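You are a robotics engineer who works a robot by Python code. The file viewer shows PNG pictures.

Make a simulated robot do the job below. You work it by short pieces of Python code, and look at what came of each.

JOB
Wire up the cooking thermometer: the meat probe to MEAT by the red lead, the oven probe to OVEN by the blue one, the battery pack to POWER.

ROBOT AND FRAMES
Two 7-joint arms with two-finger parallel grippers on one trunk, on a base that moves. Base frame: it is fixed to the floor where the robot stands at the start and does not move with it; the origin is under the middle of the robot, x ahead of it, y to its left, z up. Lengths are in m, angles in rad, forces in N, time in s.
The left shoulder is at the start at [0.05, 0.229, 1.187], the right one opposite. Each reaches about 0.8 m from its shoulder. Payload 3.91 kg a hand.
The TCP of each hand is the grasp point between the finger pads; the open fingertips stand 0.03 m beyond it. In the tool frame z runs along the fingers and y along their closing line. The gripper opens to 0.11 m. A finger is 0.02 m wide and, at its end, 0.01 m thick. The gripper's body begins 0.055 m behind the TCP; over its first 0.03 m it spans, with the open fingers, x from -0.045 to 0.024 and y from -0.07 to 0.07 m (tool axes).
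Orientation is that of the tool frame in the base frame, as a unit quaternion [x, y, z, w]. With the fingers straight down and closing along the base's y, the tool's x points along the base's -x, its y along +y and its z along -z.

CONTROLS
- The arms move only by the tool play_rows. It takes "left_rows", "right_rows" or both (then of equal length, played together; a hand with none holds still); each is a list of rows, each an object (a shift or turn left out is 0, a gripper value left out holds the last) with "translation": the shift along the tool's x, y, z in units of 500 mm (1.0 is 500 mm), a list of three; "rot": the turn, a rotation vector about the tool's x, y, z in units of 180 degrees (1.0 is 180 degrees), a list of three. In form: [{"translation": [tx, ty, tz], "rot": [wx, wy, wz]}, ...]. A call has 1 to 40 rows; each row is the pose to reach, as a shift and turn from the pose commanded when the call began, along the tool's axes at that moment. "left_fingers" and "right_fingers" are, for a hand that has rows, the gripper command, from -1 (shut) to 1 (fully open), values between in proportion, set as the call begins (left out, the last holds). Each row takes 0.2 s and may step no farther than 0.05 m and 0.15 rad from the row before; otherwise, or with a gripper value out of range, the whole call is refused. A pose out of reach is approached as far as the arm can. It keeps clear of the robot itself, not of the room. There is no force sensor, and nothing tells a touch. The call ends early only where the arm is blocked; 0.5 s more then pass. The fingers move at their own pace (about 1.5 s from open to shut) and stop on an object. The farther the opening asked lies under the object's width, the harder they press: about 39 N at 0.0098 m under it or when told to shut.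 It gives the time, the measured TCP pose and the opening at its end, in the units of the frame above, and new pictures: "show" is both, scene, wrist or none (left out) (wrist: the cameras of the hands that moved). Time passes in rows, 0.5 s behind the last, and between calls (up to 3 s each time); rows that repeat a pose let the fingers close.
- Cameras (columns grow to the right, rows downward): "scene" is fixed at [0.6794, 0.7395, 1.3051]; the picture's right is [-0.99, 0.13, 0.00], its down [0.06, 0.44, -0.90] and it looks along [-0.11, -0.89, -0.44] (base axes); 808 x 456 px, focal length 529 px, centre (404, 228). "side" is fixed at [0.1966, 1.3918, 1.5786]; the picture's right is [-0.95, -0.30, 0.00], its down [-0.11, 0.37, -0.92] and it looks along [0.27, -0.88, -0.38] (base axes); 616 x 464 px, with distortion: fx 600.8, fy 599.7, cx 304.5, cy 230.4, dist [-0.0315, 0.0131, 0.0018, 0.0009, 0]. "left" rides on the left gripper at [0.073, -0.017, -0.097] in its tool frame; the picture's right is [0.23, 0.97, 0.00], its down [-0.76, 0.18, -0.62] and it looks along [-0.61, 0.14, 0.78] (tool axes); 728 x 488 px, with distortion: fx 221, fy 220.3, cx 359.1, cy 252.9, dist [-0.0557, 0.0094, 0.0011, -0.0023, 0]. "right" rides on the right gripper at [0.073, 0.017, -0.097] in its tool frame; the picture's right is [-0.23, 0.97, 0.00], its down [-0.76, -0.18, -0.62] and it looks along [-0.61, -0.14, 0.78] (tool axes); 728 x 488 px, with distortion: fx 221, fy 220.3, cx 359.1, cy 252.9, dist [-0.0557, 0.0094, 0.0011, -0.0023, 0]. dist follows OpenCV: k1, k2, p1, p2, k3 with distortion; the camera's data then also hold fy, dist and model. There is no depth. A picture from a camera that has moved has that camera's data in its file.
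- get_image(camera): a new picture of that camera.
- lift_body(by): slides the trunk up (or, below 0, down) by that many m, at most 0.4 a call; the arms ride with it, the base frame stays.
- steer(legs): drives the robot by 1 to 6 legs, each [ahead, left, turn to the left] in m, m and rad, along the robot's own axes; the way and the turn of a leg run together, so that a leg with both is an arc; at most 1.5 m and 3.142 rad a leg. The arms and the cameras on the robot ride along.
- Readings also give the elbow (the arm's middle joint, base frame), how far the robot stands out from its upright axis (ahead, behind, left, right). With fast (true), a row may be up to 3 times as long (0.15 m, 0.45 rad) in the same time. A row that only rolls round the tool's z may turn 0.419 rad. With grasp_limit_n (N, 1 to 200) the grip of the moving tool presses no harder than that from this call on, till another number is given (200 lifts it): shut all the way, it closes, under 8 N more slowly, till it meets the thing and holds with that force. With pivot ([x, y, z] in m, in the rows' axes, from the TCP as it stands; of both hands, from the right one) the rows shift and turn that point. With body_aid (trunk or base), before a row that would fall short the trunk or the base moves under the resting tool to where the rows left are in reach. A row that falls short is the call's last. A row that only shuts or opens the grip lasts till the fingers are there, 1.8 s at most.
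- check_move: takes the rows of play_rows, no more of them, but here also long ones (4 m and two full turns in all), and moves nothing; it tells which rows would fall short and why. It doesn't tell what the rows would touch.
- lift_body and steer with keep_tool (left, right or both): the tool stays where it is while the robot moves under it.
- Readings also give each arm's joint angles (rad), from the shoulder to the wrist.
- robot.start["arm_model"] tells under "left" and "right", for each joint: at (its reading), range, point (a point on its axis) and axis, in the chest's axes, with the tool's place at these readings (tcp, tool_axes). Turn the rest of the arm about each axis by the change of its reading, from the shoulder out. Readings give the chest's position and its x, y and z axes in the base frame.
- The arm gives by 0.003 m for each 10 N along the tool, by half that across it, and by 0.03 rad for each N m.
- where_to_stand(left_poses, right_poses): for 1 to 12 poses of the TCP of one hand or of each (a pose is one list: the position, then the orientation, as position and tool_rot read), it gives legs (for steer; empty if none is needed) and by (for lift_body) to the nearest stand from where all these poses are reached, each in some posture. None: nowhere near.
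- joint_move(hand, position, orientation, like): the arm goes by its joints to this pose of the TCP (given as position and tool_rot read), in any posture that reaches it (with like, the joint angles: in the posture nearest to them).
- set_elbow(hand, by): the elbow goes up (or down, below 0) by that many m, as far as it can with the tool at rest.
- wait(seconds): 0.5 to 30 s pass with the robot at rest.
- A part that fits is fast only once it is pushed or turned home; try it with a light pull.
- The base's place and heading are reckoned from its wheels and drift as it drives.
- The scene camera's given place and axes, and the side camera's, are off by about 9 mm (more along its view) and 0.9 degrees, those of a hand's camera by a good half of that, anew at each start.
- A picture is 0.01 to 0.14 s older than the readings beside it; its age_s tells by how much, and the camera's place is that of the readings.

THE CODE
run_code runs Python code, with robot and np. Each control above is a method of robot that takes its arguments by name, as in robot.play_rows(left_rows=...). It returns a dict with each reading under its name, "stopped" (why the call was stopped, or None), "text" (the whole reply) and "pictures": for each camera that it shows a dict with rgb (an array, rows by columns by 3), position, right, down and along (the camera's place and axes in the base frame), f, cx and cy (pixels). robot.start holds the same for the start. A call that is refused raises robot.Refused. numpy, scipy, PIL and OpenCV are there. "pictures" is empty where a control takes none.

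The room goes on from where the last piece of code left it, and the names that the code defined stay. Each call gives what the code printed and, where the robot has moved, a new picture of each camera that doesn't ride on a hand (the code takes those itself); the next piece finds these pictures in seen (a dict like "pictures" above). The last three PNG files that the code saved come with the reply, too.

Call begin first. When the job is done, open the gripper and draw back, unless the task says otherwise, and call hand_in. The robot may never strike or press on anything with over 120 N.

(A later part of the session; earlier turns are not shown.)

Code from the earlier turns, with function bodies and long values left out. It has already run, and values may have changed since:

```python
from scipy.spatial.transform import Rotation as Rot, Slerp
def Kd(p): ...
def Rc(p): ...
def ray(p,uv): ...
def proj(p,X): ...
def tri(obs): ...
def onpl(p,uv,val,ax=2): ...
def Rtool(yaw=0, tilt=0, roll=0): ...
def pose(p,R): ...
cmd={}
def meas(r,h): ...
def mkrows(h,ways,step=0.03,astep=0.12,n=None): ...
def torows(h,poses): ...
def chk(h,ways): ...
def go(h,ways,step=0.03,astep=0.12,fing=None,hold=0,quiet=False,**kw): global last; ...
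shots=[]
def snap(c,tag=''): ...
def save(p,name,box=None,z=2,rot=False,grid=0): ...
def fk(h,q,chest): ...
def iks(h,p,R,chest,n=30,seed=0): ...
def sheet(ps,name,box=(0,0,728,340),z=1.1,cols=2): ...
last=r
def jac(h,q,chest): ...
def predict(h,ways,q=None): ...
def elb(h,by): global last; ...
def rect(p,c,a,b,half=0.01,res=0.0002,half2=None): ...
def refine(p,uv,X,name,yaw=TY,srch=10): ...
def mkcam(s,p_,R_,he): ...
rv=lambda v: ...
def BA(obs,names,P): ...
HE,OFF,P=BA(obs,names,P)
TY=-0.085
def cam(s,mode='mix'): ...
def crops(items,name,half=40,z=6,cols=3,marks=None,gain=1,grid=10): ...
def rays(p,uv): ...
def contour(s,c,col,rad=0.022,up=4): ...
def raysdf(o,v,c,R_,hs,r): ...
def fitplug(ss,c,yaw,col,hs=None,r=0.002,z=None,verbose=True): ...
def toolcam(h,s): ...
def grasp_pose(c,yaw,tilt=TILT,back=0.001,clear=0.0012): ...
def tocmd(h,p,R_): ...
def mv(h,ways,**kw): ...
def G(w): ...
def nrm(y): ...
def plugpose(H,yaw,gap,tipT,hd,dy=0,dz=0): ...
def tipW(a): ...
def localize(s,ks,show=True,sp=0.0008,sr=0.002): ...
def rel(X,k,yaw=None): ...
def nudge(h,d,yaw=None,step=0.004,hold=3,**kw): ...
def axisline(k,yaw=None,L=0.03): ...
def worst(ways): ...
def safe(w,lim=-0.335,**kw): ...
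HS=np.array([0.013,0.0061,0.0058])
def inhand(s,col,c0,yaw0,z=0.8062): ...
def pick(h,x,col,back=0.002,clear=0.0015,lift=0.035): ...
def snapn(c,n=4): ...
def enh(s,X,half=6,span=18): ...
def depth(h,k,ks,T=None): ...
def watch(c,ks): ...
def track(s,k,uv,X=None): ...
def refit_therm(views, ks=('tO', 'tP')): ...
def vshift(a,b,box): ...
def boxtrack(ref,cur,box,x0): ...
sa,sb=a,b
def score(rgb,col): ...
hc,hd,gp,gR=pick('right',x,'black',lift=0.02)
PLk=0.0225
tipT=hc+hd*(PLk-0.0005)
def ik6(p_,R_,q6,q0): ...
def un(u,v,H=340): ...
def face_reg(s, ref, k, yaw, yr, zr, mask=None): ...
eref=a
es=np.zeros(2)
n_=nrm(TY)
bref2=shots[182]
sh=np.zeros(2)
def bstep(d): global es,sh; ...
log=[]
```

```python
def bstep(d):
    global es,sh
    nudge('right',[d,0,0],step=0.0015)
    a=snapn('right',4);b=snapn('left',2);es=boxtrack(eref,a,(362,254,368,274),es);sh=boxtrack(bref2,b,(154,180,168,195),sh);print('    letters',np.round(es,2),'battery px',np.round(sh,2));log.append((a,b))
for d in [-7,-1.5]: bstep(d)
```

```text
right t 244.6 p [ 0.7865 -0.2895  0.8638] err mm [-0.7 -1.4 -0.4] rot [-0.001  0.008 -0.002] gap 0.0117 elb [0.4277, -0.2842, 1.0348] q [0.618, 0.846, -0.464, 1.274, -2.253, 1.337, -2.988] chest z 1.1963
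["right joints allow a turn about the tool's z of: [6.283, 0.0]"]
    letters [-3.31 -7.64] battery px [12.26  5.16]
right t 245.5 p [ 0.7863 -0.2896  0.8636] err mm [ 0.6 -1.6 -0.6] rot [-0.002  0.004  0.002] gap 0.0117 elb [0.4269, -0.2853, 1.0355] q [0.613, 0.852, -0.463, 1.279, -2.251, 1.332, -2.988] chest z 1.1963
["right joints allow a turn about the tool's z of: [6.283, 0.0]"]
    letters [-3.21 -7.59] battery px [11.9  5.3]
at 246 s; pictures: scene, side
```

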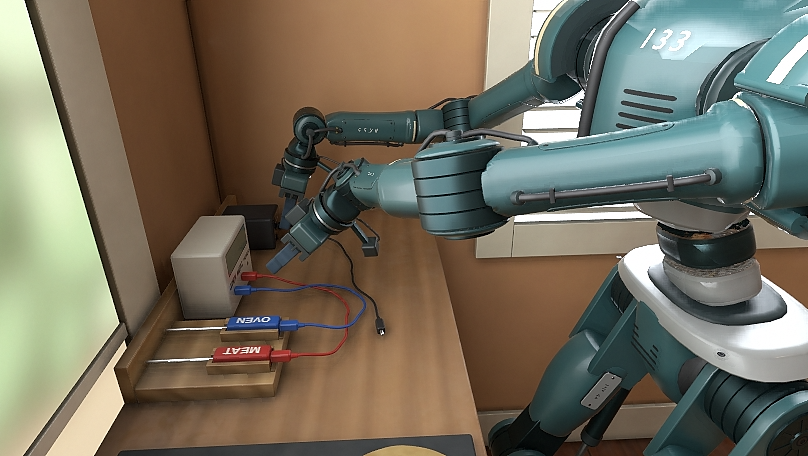

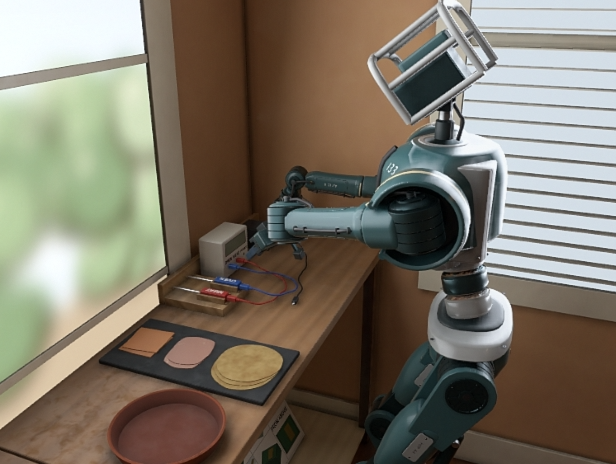

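```python
nudge('right',[1,0,0],hold=1)
nudge('right',[0,0,0],fing=G(0.03),hold=4)
r=nudge('right',[-10,0,30],step=0.01,hold=0);print(r['robot x, y, heading'][1]-r['stands out'][3])
r=mv('right',[([0.765,-0.24,0.905],Rtool(-0.2,0.33))],hold=2);print(r['robot x, y, heading'][1]-r['stands out'][3])
a=snapn('right',4);b=snapn('left',6)
P['bat0']=P['bat'].copy();P['bat']=P['bat']+nrm(TY)*0.023
crops([(a,P['bat']-nrm(TY)*0.01),(b,P['bat']-nrm(TY)*0.01)],'a.png',half=35,z=10,gain=2)
```

```text
right t 246.0 p [ 0.7863 -0.2896  0.8637] err mm [-0.4 -1.5 -0.5] rot [-0.002  0.004  0.002] gap 0.0117 elb [0.4273, -0.2844, 1.0328] q [0.614, 0.85, -0.463, 1.276, -2.25, 1.333, -2.991] chest z 1.1963
["right joints allow a turn about the tool's z of: [6.283, 0.0]"]
right t 247.6 p [ 0.7858 -0.2889  0.8641] err mm [-0.9 -0.8 -0.1] rot [-0.002  0.004  0.002] gap 0.0297 elb [0.4285, -0.2849, 1.0307] q [0.616, 0.85, -0.463, 1.276, -2.25, 1.335, -2.991] chest z 1.1963
["right joints allow a turn about the tool's z of: [6.283, 0.0]"]
right t 248.9 p [ 0.7768 -0.287   0.8939] err mm [ 0.1  0.3 -0.3] rot [-0.002  0.004 -0.   ] gap 0.0297 elb [0.4172, -0.2977, 1.0421] q [0.609, 0.908, -0.445, 1.379, -2.213, 1.398, -2.946] chest z 1.1963
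["right joints allow a turn about the tool's z of: [6.283, 0.0]"]
-0.36510000000000004
right t 249.8 p [ 0.765  -0.2411  0.9051] err mm [-0.2 -0.6 -0.8] rot [-0.002 -0.001 -0.005] gap 0.0297 elb [0.4175, -0.2907, 1.0329] q [0.567, 0.881, -0.443, 1.567, -2.309, 1.484, -2.667] chest z 1.1959
["right joints allow a turn about the tool's z of: [6.109, -0.349]"]
-0.36210000000000003
crop 0 shot 205 origin 288 186
crop 1 shot 206 origin 129 139
at 250 s; pictures: scene, side, a.png
```

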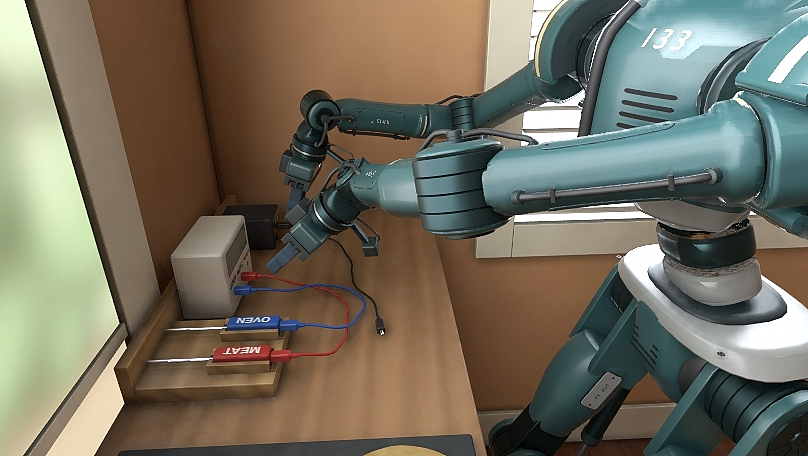

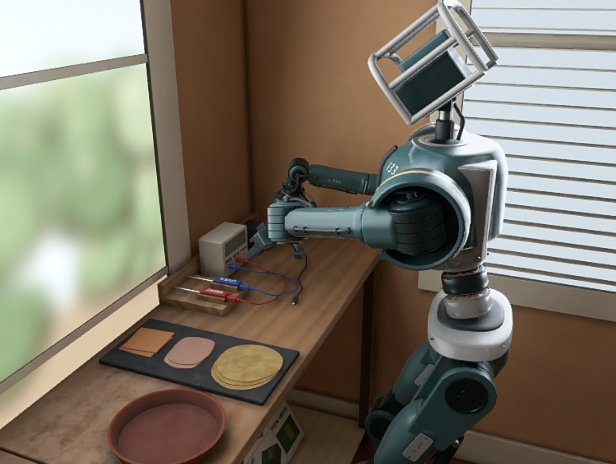

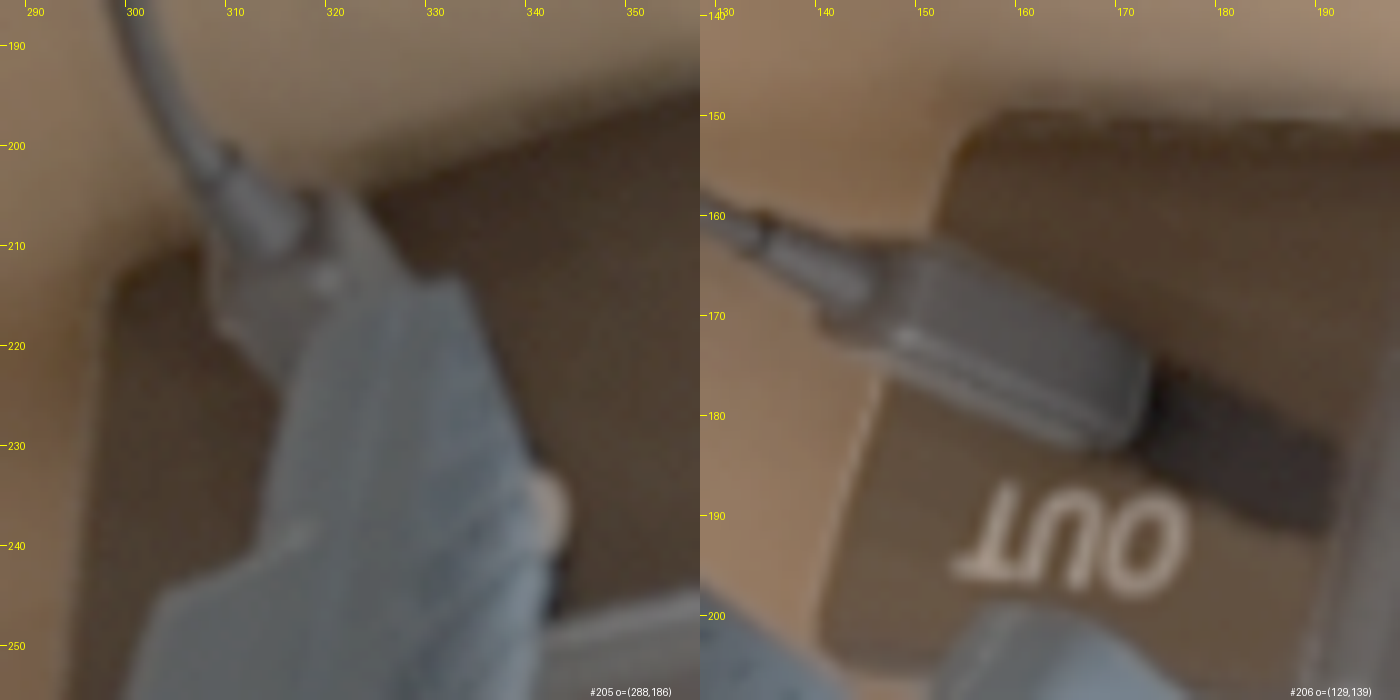

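```python
mv('left',[([0.73,0.04,0.96],Rtool(-0.3,0.5)),([0.66,0.08,0.98],Rtool(-0.1,0.1))],hold=2)
c=snapn('left',2);save(c,'a.png',(0,0,728,340),z=2,grid=50)
mv('left',[([0.62,0.36,1.05],Rtool(0.0,0.15))])
safe([([0.72,-0.12,0.93],Rtool(-0.1,0.35)),([0.68,0.0,0.97],Rtool(0.2,0.45))],hold=1)
```

```text
left t 251.9 p [0.6601 0.08   0.9808] err mm [-0.2  0.2  1.8] rot [-0.001 -0.001 -0.002] gap 0.0275 elb [0.6003, 0.3785, 1.1803] q [1.508, 0.002, -1.595, 1.497, 1.41, -1.525, 1.4] chest z 1.1979
["left joints allow a turn about the tool's z of: [4.363, -1.571]"]
left t 254.4 p [0.6199 0.3589 1.0514] err mm [-0.3 -0.8  1.8] rot [-0.006 -0.004 -0.002] gap 0.0275 elb [0.4844, 0.6424, 1.2088] q [1.632, 0.953, -1.475, 2.225, 1.541, -1.618, 1.267] chest z 1.1947
["left joints allow a turn about the tool's z of: [4.189, -1.745]"]
worst elbow y -0.334
right t 256.8 p [ 0.6803 -0.      0.9691] err mm [-0.   0.3 -1.2] rot [-0.001 -0.     0.003] gap 0.0297 elb [0.4582, -0.2503, 1.0191] q [0.709, 0.719, -0.77, 2.183, -2.379, 1.714, -2.346] chest z 1.1948
["right joints allow a turn about the tool's z of: [5.76, -0.873]"]
   right side y -0.324
at 257 s; pictures: scene, side, a.png
```

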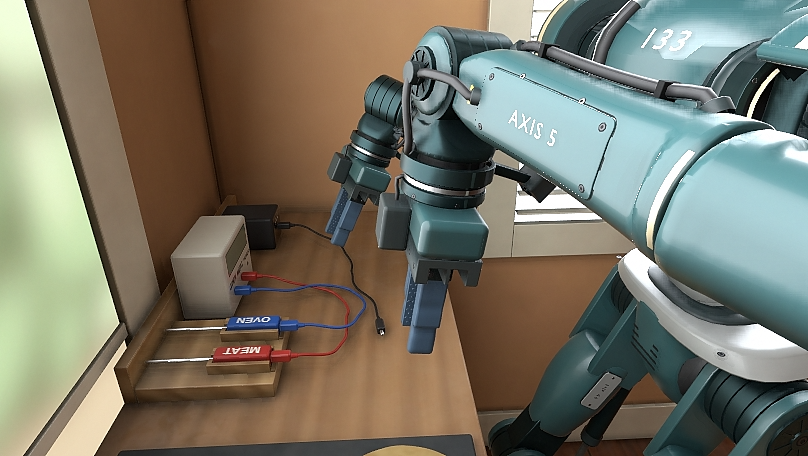

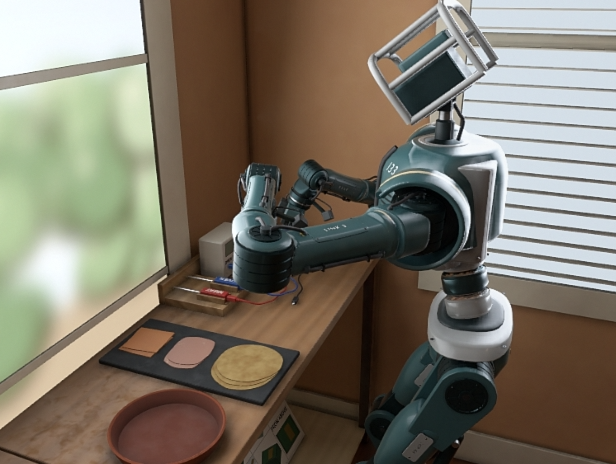

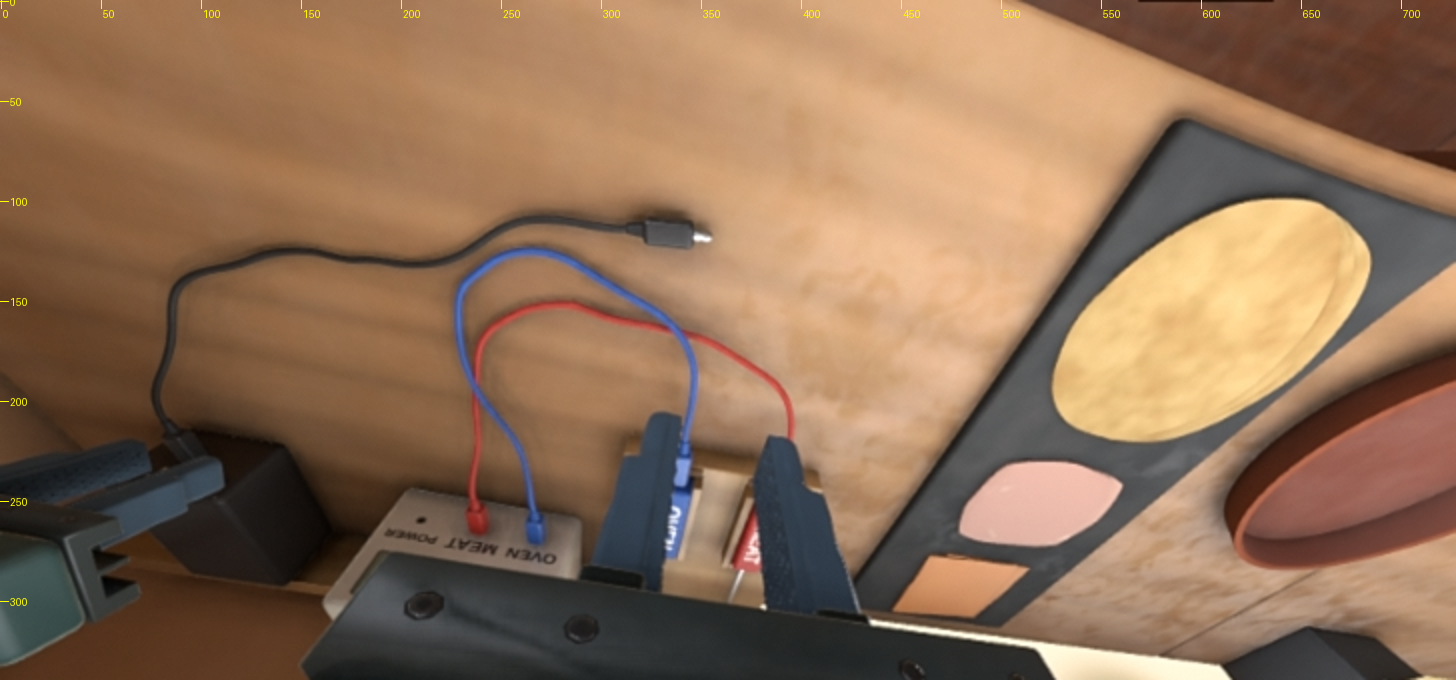

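```python
xk3,_=fitplug([c],onpl(cam(c),(334,116),0.808),1.7,'black',HS,z=0.8062)
gp,gR=grasp_pose(xk3[:3],xk3[3],back=0.002)
q=np.array(last['right_joint angles']);qf=q.copy();qf[4]+=np.pi;qf[5]*=-1;qf[6]+=np.pi;ch=np.array(last['chest position']);print(qf)
for t in np.linspace(0,1,7):
    p_,R_,pts=fk('right',q+(qf-q)*t,ch);print(round(t,2),p_,p_+0.03*R_[:,2],np.linalg.norm(p_-cmd['right'][0]).round(3))
pp,pR=plugpose(P['tP']+nrm(TY)*0.003,TY,0.015,tipT,hd)
for w in [[(gp+[0,0,0.06],gR),(gp,gR)],[(gp+[0,0,0.06],gR),(gp,gR),(gp+[0,0,0.06],gR),(np.array([0.66,-0.06,0.89]),Rtool(0.8,.32)),(pp+[-0.04,0,0.02],pR),(pp,pR),(pp+[0.025,0,0],pR)]]:
    predict('right',w,qf)
```

```text
black c [0.6311 0.0467 0.8062] yaw 1.609 size mm [26.  12.3 11.6] rms mm 0.32 [np.int64(27)]
[ 0.709   0.719  -0.77    2.183   0.7626 -1.714   0.7956]
0.0 [0.6807 0.0013 0.9688] [0.6934 0.0038 0.9418] 0.002
0.17 [0.6386 0.1271 1.0196] [0.6447 0.1495 1.0006] 0.143
0.33 [0.6217 0.1741 1.1368] [0.6252 0.2039 1.1363] 0.248
0.5 [0.6776 0.1387 1.221 ] [0.6899 0.1629 1.2338] 0.287
0.67 [0.759  0.0753 1.1922] [0.7841 0.0895 1.2005] 0.247
0.83 [0.7719 0.0312 1.0734] [0.7991 0.0384 1.0629] 0.141
1.0 [0.6806 0.0013 0.9687] [0.6934 0.0038 0.9417] 0.002
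pred q [ 0.66  0.75 -1.03  1.89  1.13 -1.36 -0.68] elbow [ 0.4445 -0.2572  1.0121] min y -0.274 min z 1.012 res 0.0
pred q [ 0.82  0.64 -0.79  1.31  0.79 -1.37  0.5 ] elbow [ 0.489  -0.2323  1.0305] min y -0.311 min z 1.012 res 0.0
at 257 s; pictures: none, as the robot has not moved
```

```python
mv('left',[([0.58,0.48,1.08],Rtool(0.0,0.15))])
def jm(h,qq):
    global last
    p_,R_,_=fk(h,qq,np.array(last['chest position']))
    r=robot.joint_move(hand=h,position=p_.tolist(),orientation=Rot.from_matrix(R_).as_quat().tolist(),like=list(map(float,qq)));last=r
    print(r['stopped'],r[h+'_position'],p_,r[h+'_joint angles'],r[h+'_elbow'],r['stands out']);return p_,R_
q=np.array(last['right_joint angles']);qf=q.copy();qf[4]+=np.pi;qf[5]*=-1;qf[6]+=np.pi
qm=q+(qf-q)*0.62
pj=jm('right',qm)
```

```text
left t 258.3 p [0.5788 0.4804 1.0804] err mm [-1.4  0.8  0.6] rot [-0.004 -0.    -0.002] gap 0.0275 elb [0.356, 0.703, 1.2062] q [1.655, 1.417, -1.37, 2.316, 1.653, -1.674, 0.901] chest z 1.1948
["left joints allow a turn about the tool's z of: [3.84, -2.094]"]
None [0.7386, 0.0904, 1.2132] [0.7393 0.0908 1.2128] [1.274, 0.922, -1.442, 2.178, -0.836, -0.689, 0.316] [0.4844, -0.2922, 1.1397] [0.537, 0.295, 0.595, 0.525]
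at 262 s; pictures: scene, side
```

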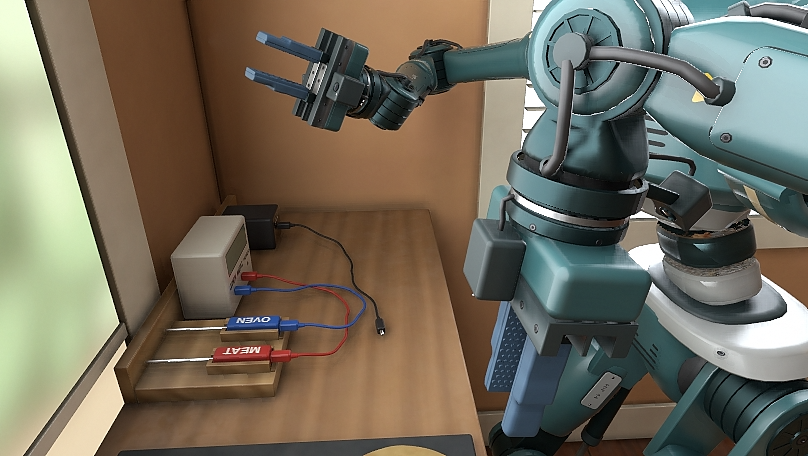

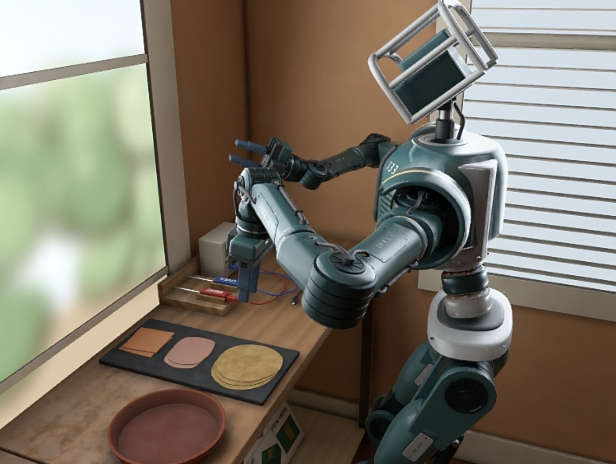

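```python
cmd['right']=(pj[0].copy(),pj[1].copy());OFF['right']=np.zeros(6)
q=np.array(last['right_joint angles']);ch=np.array(last['chest position'])
w=[fk('right',q+(qf-q)*t,ch)[:2] for t in (0.33,0.66,1.0)]
print([x[0] for x in w]);predict('right',w);print(chk('right',w))
r=safe(w,hold=1)
w=[(gp+[0,-0.01,0.085],Rtool(1.0,0.32)),(gp+[0,0,0.06],gR)]
print(chk('right',w));r=safe(w,hold=2,fing=G(0.03))
s=snapn('right',3);save(s,'a.png',(0,0,728,340),z=2)
```

```text
[array([0.7836, 0.035 , 1.1646]), array([0.7687, 0.0018, 1.061 ]), array([ 0.6798, -0.0001,  0.9718])]
pred q [ 0.98  0.87 -1.1   2.18  0.89 -1.53  0.96] elbow [ 0.4737 -0.2832  1.0862] min y -0.293 min z 1.086 res 0.0
every row is in reach
worst elbow y -0.295
right t 266.6 p [0.6799 0.0003 0.973 ] err mm [0.1 0.4 1.2] rot [-0.004  0.    -0.003] gap 0.0297 elb [0.4745, -0.2829, 1.0828] q [0.981, 0.86, -1.084, 2.187, 0.897, -1.546, 0.96] chest z 1.1955
["right joints allow a turn about the tool's z of: [2.618, -4.189]"]
   right side y -0.35
every row is in reach
worst elbow y -0.301
right t 269.7 p [0.6317 0.0366 0.8934] err mm [0.2 0.3 0.6] rot [-0.    -0.002  0.001] gap 0.0297 elb [0.475, -0.2814, 1.0785] q [0.976, 0.85, -1.264, 1.988, 1.326, -1.309, -0.557] chest z 1.1962
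["right joints allow a turn about the tool's z of: [3.84, -2.443]"]
   right side y -0.344
at 270 s; pictures: scene, side, a.png
```

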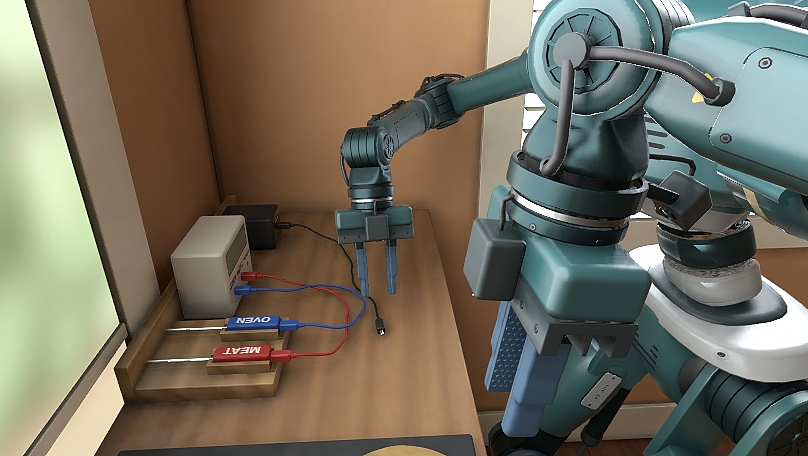

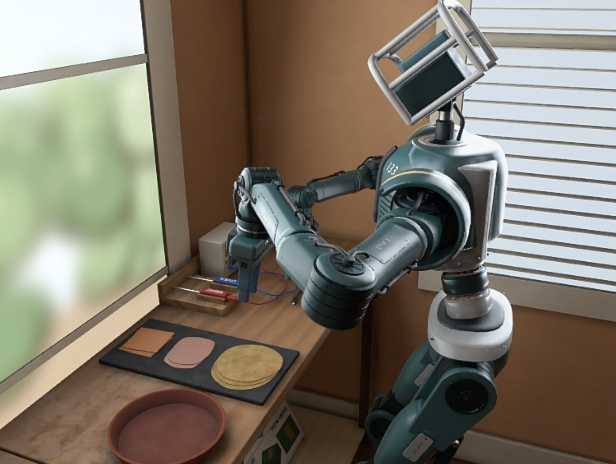

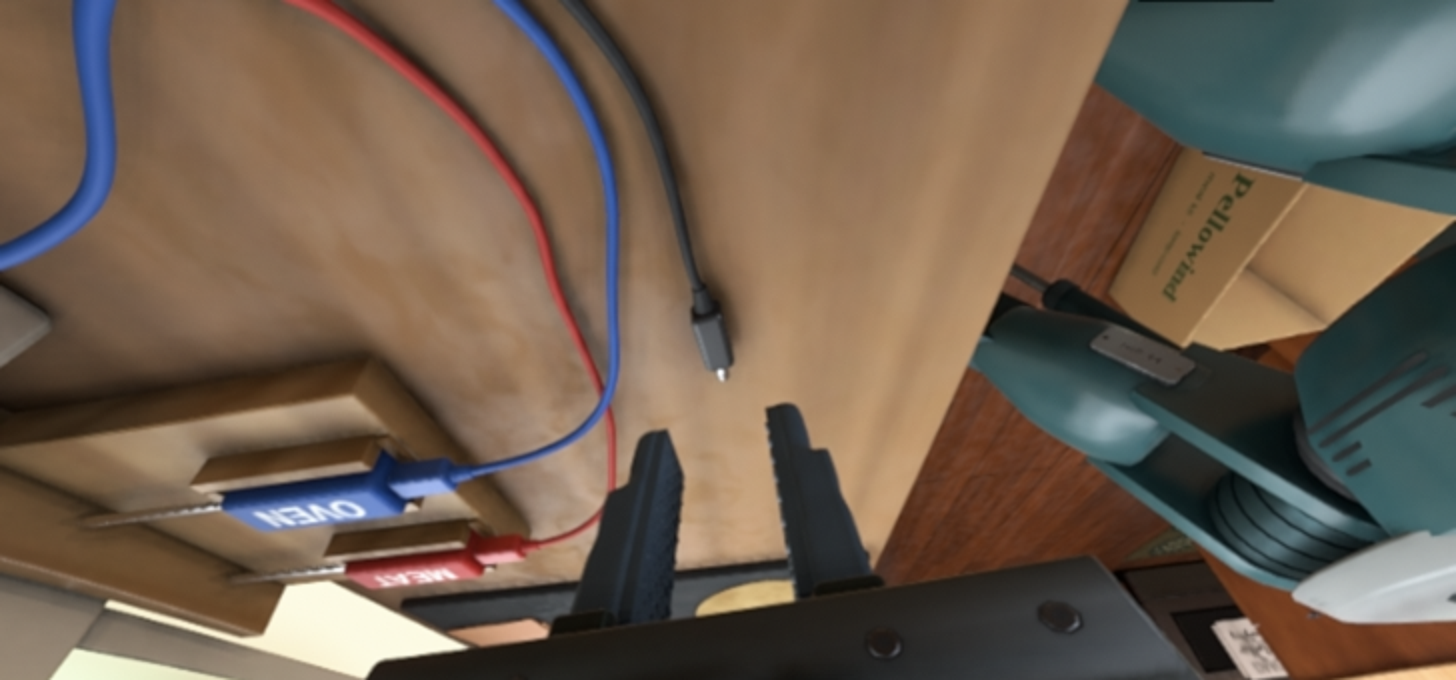

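```python
OFF['right']=np.array([0.0001,0.0003,0.0006,-0.001,-0.001,0])
mv('right',[(gp+[0,0,0.022],gR)],hold=3)
s=snapn('right',3);x,mk=fitplug([s],xk3[:3],xk3[3],'black',HS,z=0.8062)
crops([(s,x[:3])],'b.png',half=70,z=6,marks=mk,gain=1.3)
if np.linalg.norm(x[:2]-xk3[:2])<0.003 and abs(x[3]-xk3[3])<0.1:
    hc,hd,gp,gR=pick('right',x,'black',lift=0.045)
    tipT=hc+hd*PLk;print(tipT,proj(toolcam('right',s),tipT))
```

```text
right t 270.8 p [0.6319 0.037  0.8561] err mm [0.6 1.  1.7] rot [-0.001 -0.003 -0.002] gap 0.0297 elb [0.4724, -0.2725, 1.0632] q [0.913, 0.829, -1.297, 1.93, 1.262, -1.239, -0.592] chest z 1.1962
["right joints allow a turn about the tool's z of: [3.665, -2.443]"]
black c [0.6308 0.0477 0.8062] yaw 1.586 size mm [26.  12.2 11.6] rms mm 0.26 [np.int64(37)]
crop 0 shot 209 origin 289 131
right t 272.3 p [0.6309 0.0369 0.8319] err mm [ 0.1 -0.1 -0.8] rot [-0.002 -0.003  0.003] gap 0.0297 elb [0.4675, -0.2695, 1.0573] q [0.874, 0.815, -1.312, 1.894, 1.222, -1.197, -0.588] chest z 1.1962
["right joints allow a turn about the tool's z of: [4.363, -2.443]"]
black c [0.6312 0.0475 0.8062] yaw 1.576 size mm [26.  12.1 11.6] rms mm 0.52 [np.int64(40)]
in tool [-0.0016 -0.0004  0.0283] [-0.9493 -0.0112  0.3143]
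right t 273.9 p [0.6313 0.0376 0.8339] err mm [0.5 0.6 1.2] rot [-0.002 -0.003  0.003] gap 0.0121 elb [0.4675, -0.2695, 1.0573] q [0.874, 0.817, -1.312, 1.895, 1.222, -1.199, -0.586] chest z 1.1962
["right joints allow a turn about the tool's z of: [4.363, -2.443]"]
right t 275.4 p [0.6309 0.0378 0.8794] err mm [0.1 0.8 1.7] rot [-0.001 -0.002  0.002] gap 0.0121 elb [0.4738, -0.2751, 1.0679] q [0.939, 0.841, -1.265, 1.976, 1.286, -1.286, -0.541] chest z 1.1962
["right joints allow a turn about the tool's z of: [4.014, -2.443]"]
crop 0 shot 210 origin 315 180
crop 1 shot 211 origin 315 180
crop 2 shot 212 origin 315 180
[-0.023   0.0005  0.0353] [[367.3645 243.7037]]
at 275 s; pictures: scene, side, b.png, a.png
```

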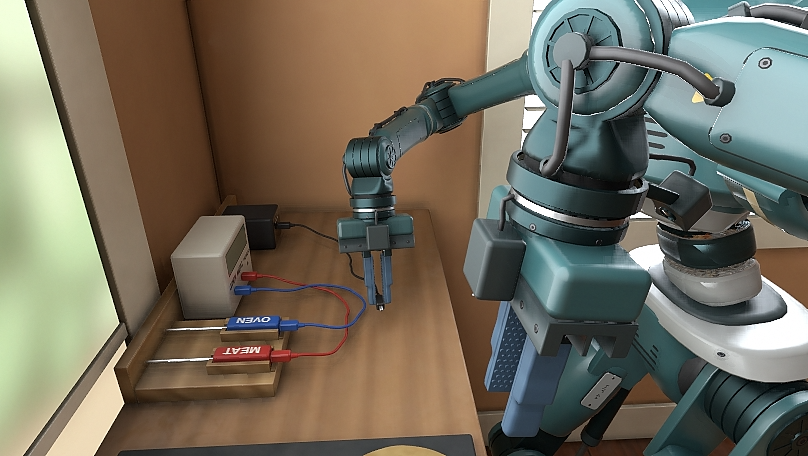

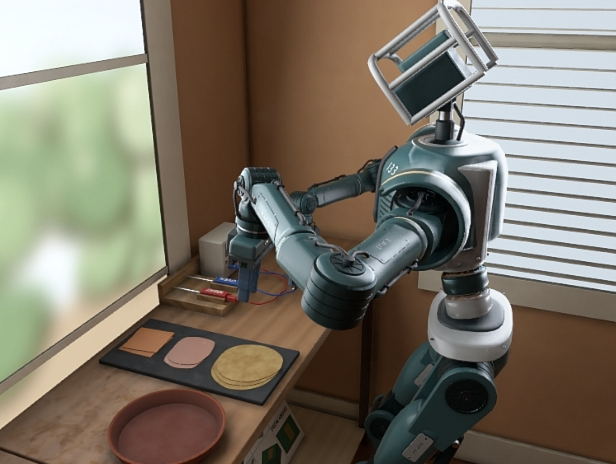

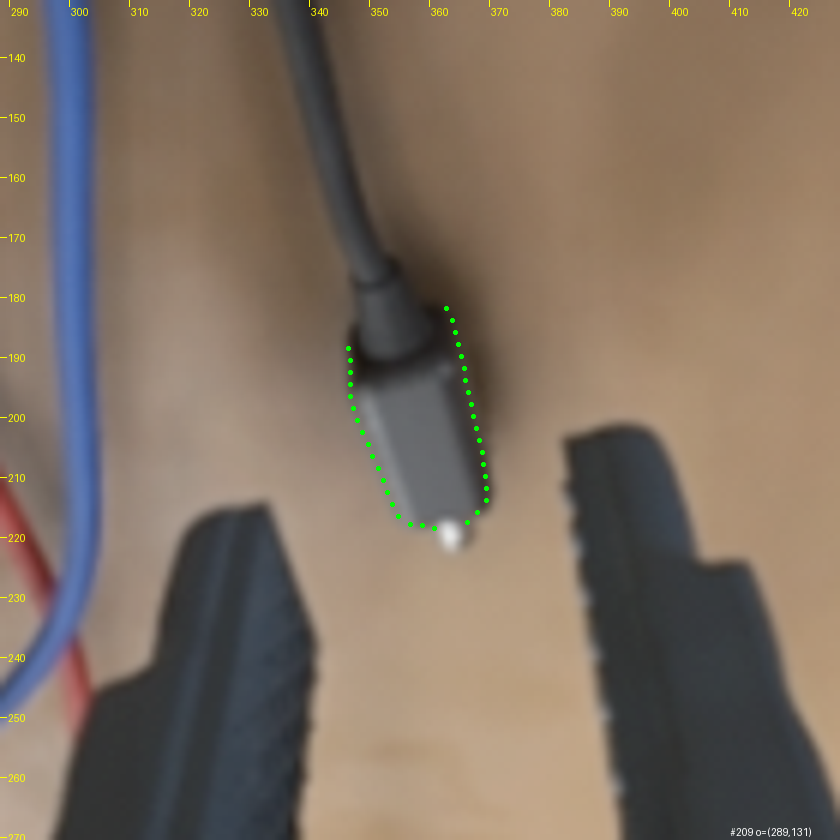

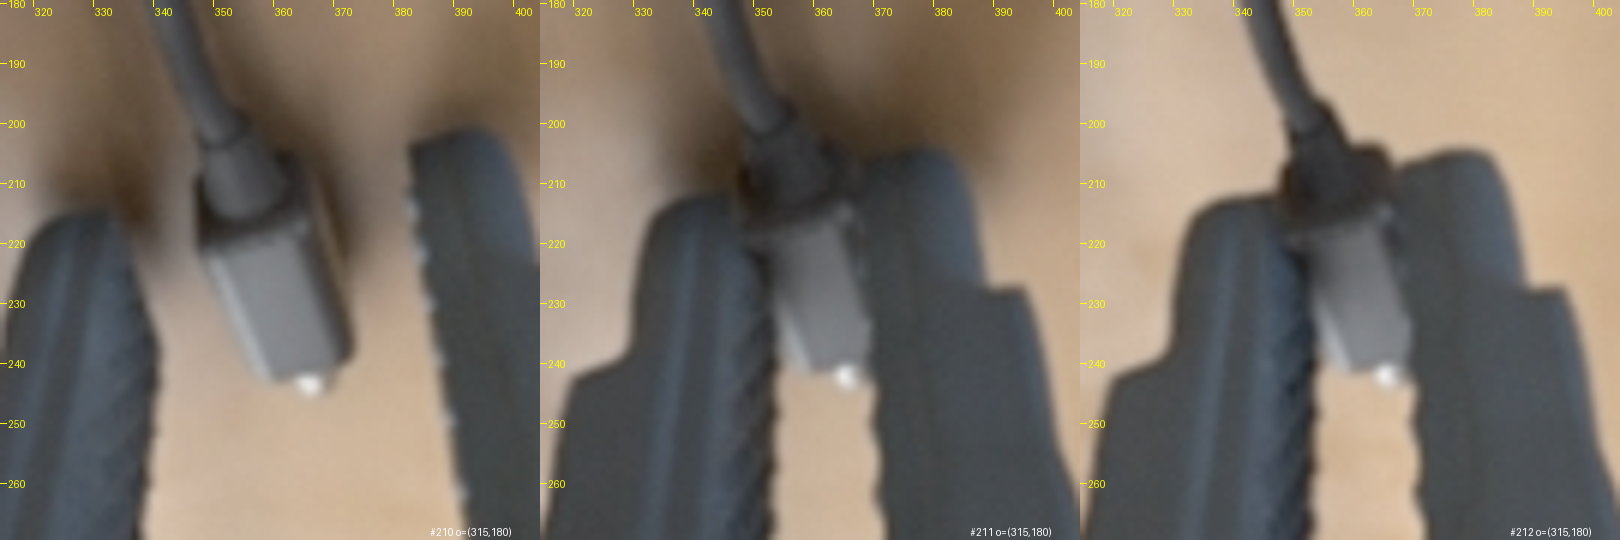

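```python
tipT=np.array([-0.0222,0.0005,0.0363]);print(proj(toolcam('right',s),tipT))
P['tP']=P['tP']+nrm(TY)*0.003
ob=[]
for s_ in [sa,shots[163],shots[164],shots[206],c]:
    C=cam(s_);uv,im=refine(C,proj(C,P['tP'])[0],P['tP'],'tP',srch=20);ob.append((C,uv))
Xp,e=tri(ob);print(Xp,e,P['tP'])
e1=onpl(cam(shots[164]),un(620,322),0.8005);e2=onpl(cam(shots[164]),un(868,340),0.8005);print(e1,e2,np.arctan2((e2-e1)[0],-(e2-e1)[1]))
e1=onpl(cam(shots[162]),un(230,255),0.8005);e2=onpl(cam(shots[162]),un(445,220),0.8005);print(e1,e2,np.arctan2((e2-e1)[0],-(e2-e1)[1]))
P['tP']=np.array([Xp[0],Xp[1],0.835]);TT=-0.088
pp,pR=plugpose(P['tP'],TT,0.015,tipT,hd);print(pp)
w=[(np.array([0.645,0.025,0.895]),Rtool(0.95,0.32)),(np.array([0.69,-0.05,0.897]),Rtool(0.35,0.32)),(np.array([0.745,-0.125,0.89]),Rtool(0,0.32)),(pp+[-0.025,0.001,0.008],pR),(pp,pR)]
print(chk('right',w));r=safe(w,step=0.015,astep=0.1,hold=2)
a=snapn('right',4);save(a,'a.png',(0,0,728,340),z=2,rot=True)
```

```text
[[367.1009 242.0749]]
[ 0.8503 -0.1367  0.8368] [array([-0.9,  0.1]), array([ 0.2, -0.3]), array([0.1, 0.2]), array([0.3, 0.3]), array([ 0.4, -0. ])] [ 0.8537 -0.1373  0.835 ]
[ 0.8665 -0.0272  0.8005] [ 0.8551 -0.1658  0.8005] -0.08212074048599002
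[ 0.8655 -0.0478  0.8005] [ 0.8534 -0.1569  0.8005] -0.11066571080837097
[ 0.803  -0.133   0.8625]
every row is in reach
worst elbow y -0.312
right t 280.9 p [ 0.8034 -0.1337  0.8611] err mm [ 0.5 -0.4 -0.6] rot [0.003 0.001 0.001] gap 0.0117 elb [0.4761, -0.2677, 1.0648] q [0.929, 0.801, -1.079, 1.445, 0.953, -1.264, 0.667] chest z 1.1965
["right joints allow a turn about the tool's z of: [3.491, -3.84]"]
   right side y -0.34
at 281 s; pictures: scene, side, a.png
```

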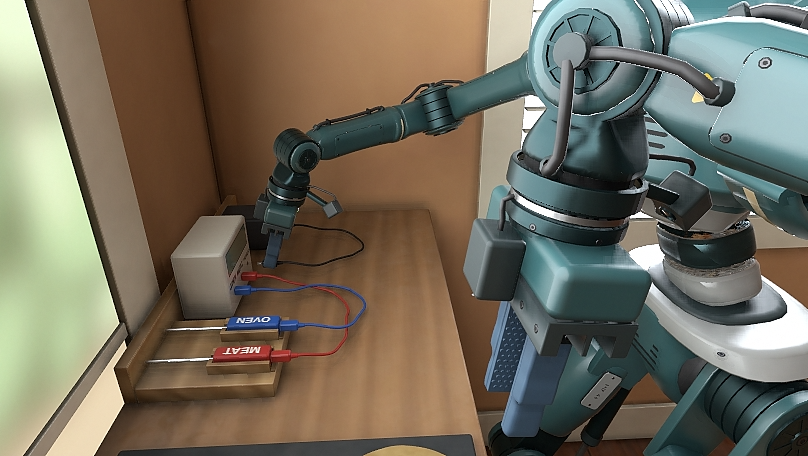

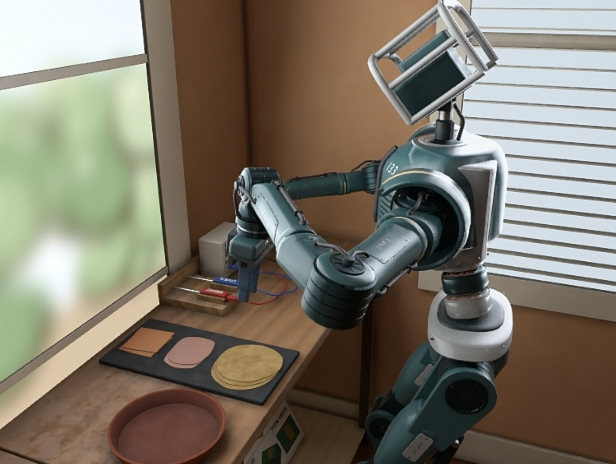

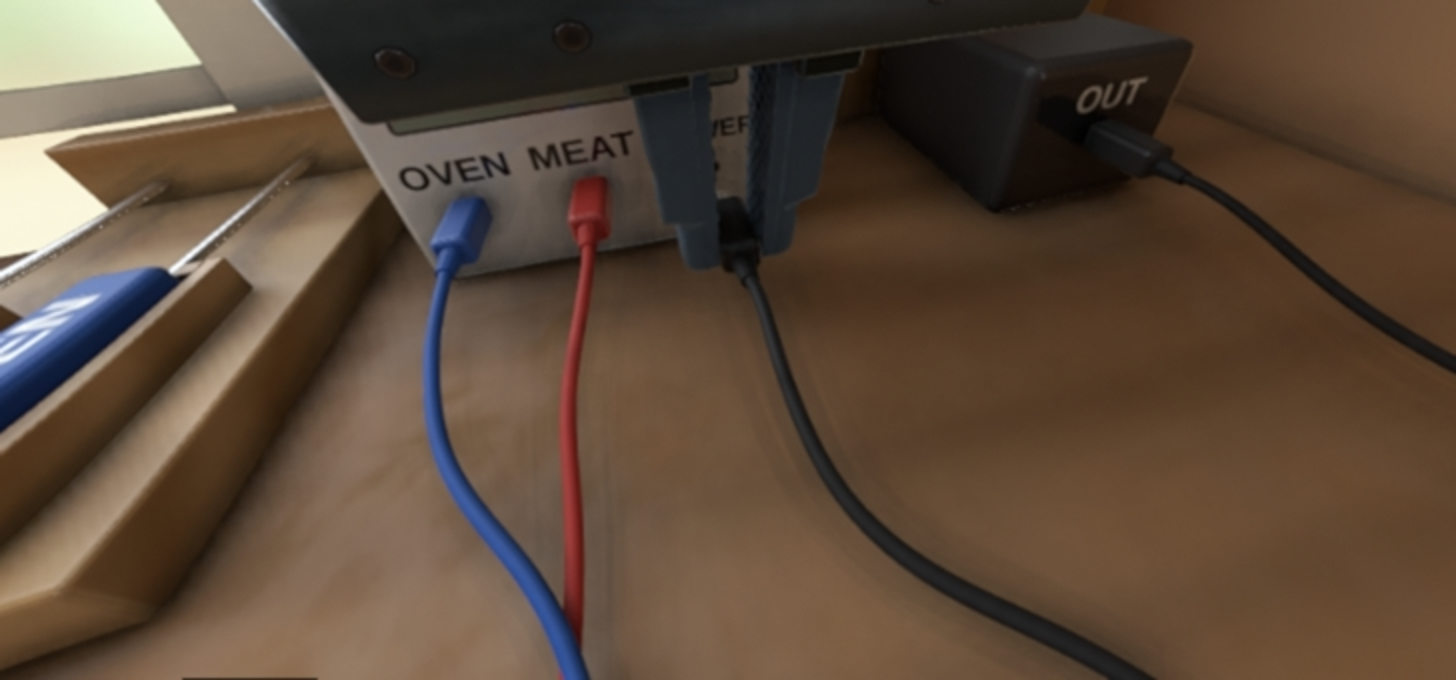

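```python
wl=[([0.68,0.25,1.0],Rtool(-0.05,0.3)),([0.77,0.09,0.94],Rtool(-0.1,0.55)),([0.83,0.042,0.897],Rtool(-0.1,0.75))]
t=chk('left',wl);print(t)
if t.startswith('every'):
    mv('left',wl,hold=2)
    nudge('right',[5,0,0.6],yaw=TT,step=0.003)
    a=snapn('right',6);b=snapn('left',6)
    save(b,'b.png',(0,0,728,340),z=2,rot=True)
    T0=tipW(a);print(rel(T0,'tP',TT))
    crops([(a,P['tP']),(b,P['tP']-nrm(TY)*0.01)],'a.png',half=28,z=13,marks=[P['tP'],T0],grid=5,gain=1.6)
```

```text
every row is in reach
left t 285.4 p [0.8302 0.0422 0.8971] err mm [-0.1  0.2  1.2] rot [ 0.001 -0.003  0.004] gap 0.0275 elb [0.5798, 0.3205, 1.1182] q [1.325, -0.206, -1.784, 0.96, 0.686, -1.066, 1.417] chest z 1.1957
["left joints allow a turn about the tool's z of: [4.712, -2.094]"]
right t 286.4 p [ 0.8081 -0.1345  0.8621] err mm [ 0.3 -0.8 -0.2] rot [0.003 0.001 0.001] gap 0.0117 elb [0.486, -0.2674, 1.0716] q [0.951, 0.794, -1.101, 1.422, 0.967, -1.253, 0.661] chest z 1.1957
["right joints allow a turn about the tool's z of: [3.491, -3.84]"]
[-9.92 -0.45  0.08]
crop 0 shot 214 origin 342 221
crop 1 shot 215 origin 82 93
at 286 s; pictures: scene, side, b.png, a.png
```

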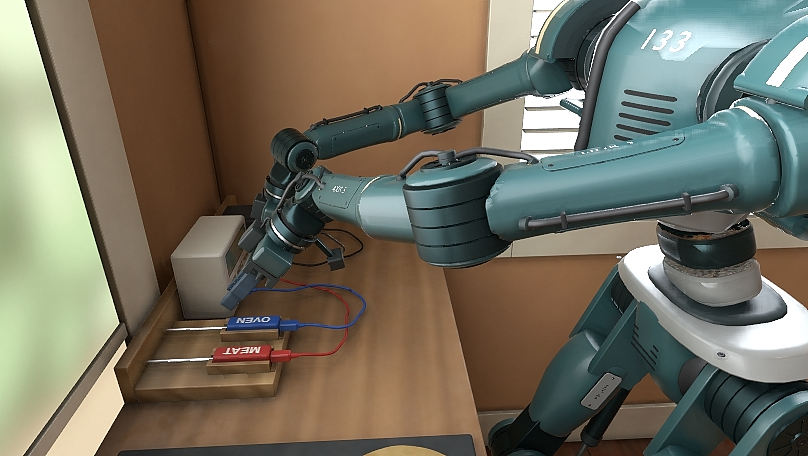

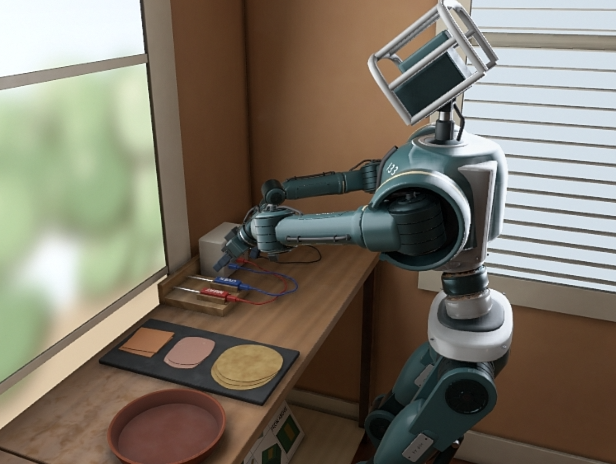

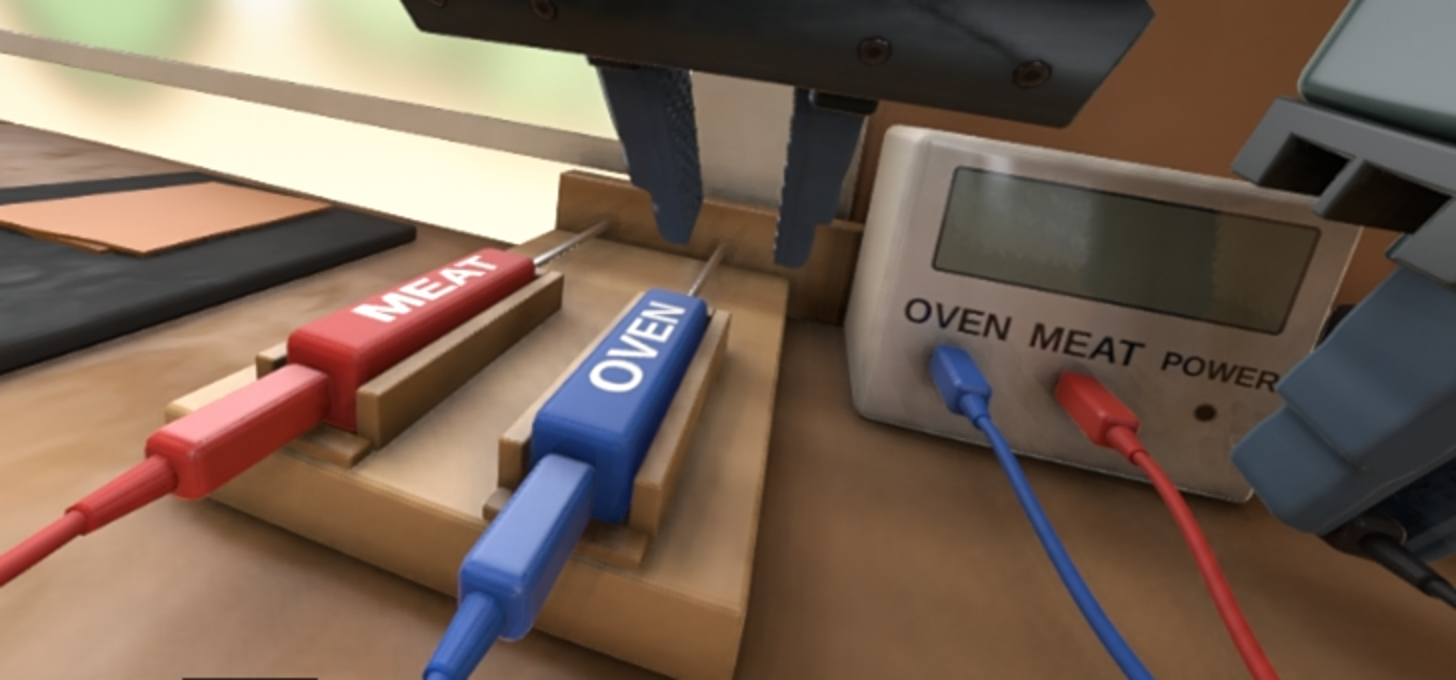

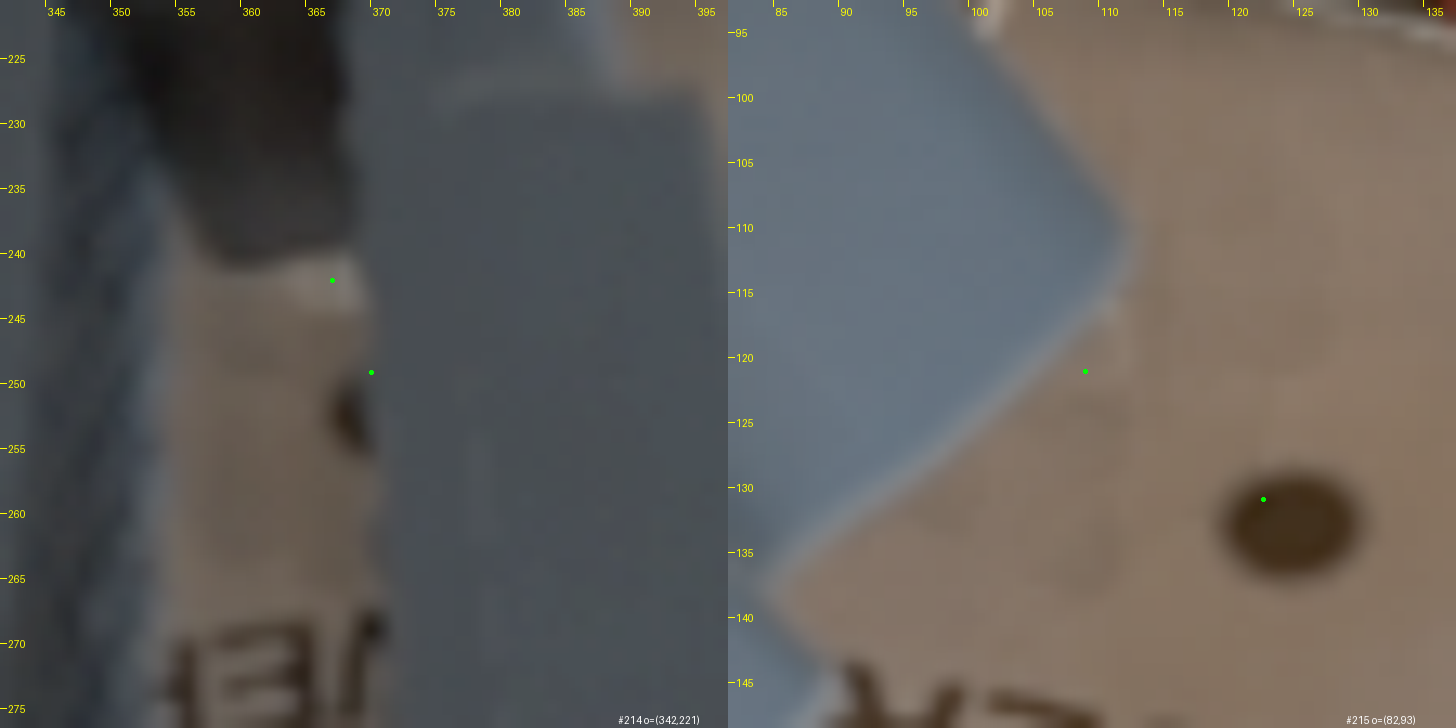

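```python
H,e=tri([(cam(a),(370.6,252.6)),(cam(b),(124.8,132.7))]);print(H,e,np.round((T0-H)@rv([0,0,TT])*1e3,2))
P['tP']=H
ax=np.array([T0-nrm(TT)*t for t in np.linspace(0,0.06,7)])
crops([(enh(a,(362,248),4,25),(365,246)),(enh(b,(112,124),5,12),(110,122))],'a.png',half=22,z=16,marks=[H,T0],grid=5)
crops([(b,(50,75))],'b.png',half=50,z=8,marks=[ax],gain=2)
```

```text
[ 0.853  -0.1373  0.8355] [array([-0.3, -0.9]), array([0.4, 1.2])] [-12.65  -0.07  -0.44]
crop 0 shot 214 origin 343 224
crop 1 shot 215 origin 88 100
crop 0 shot 215 origin 0 25
at 286 s; pictures: a.png, b.png
```

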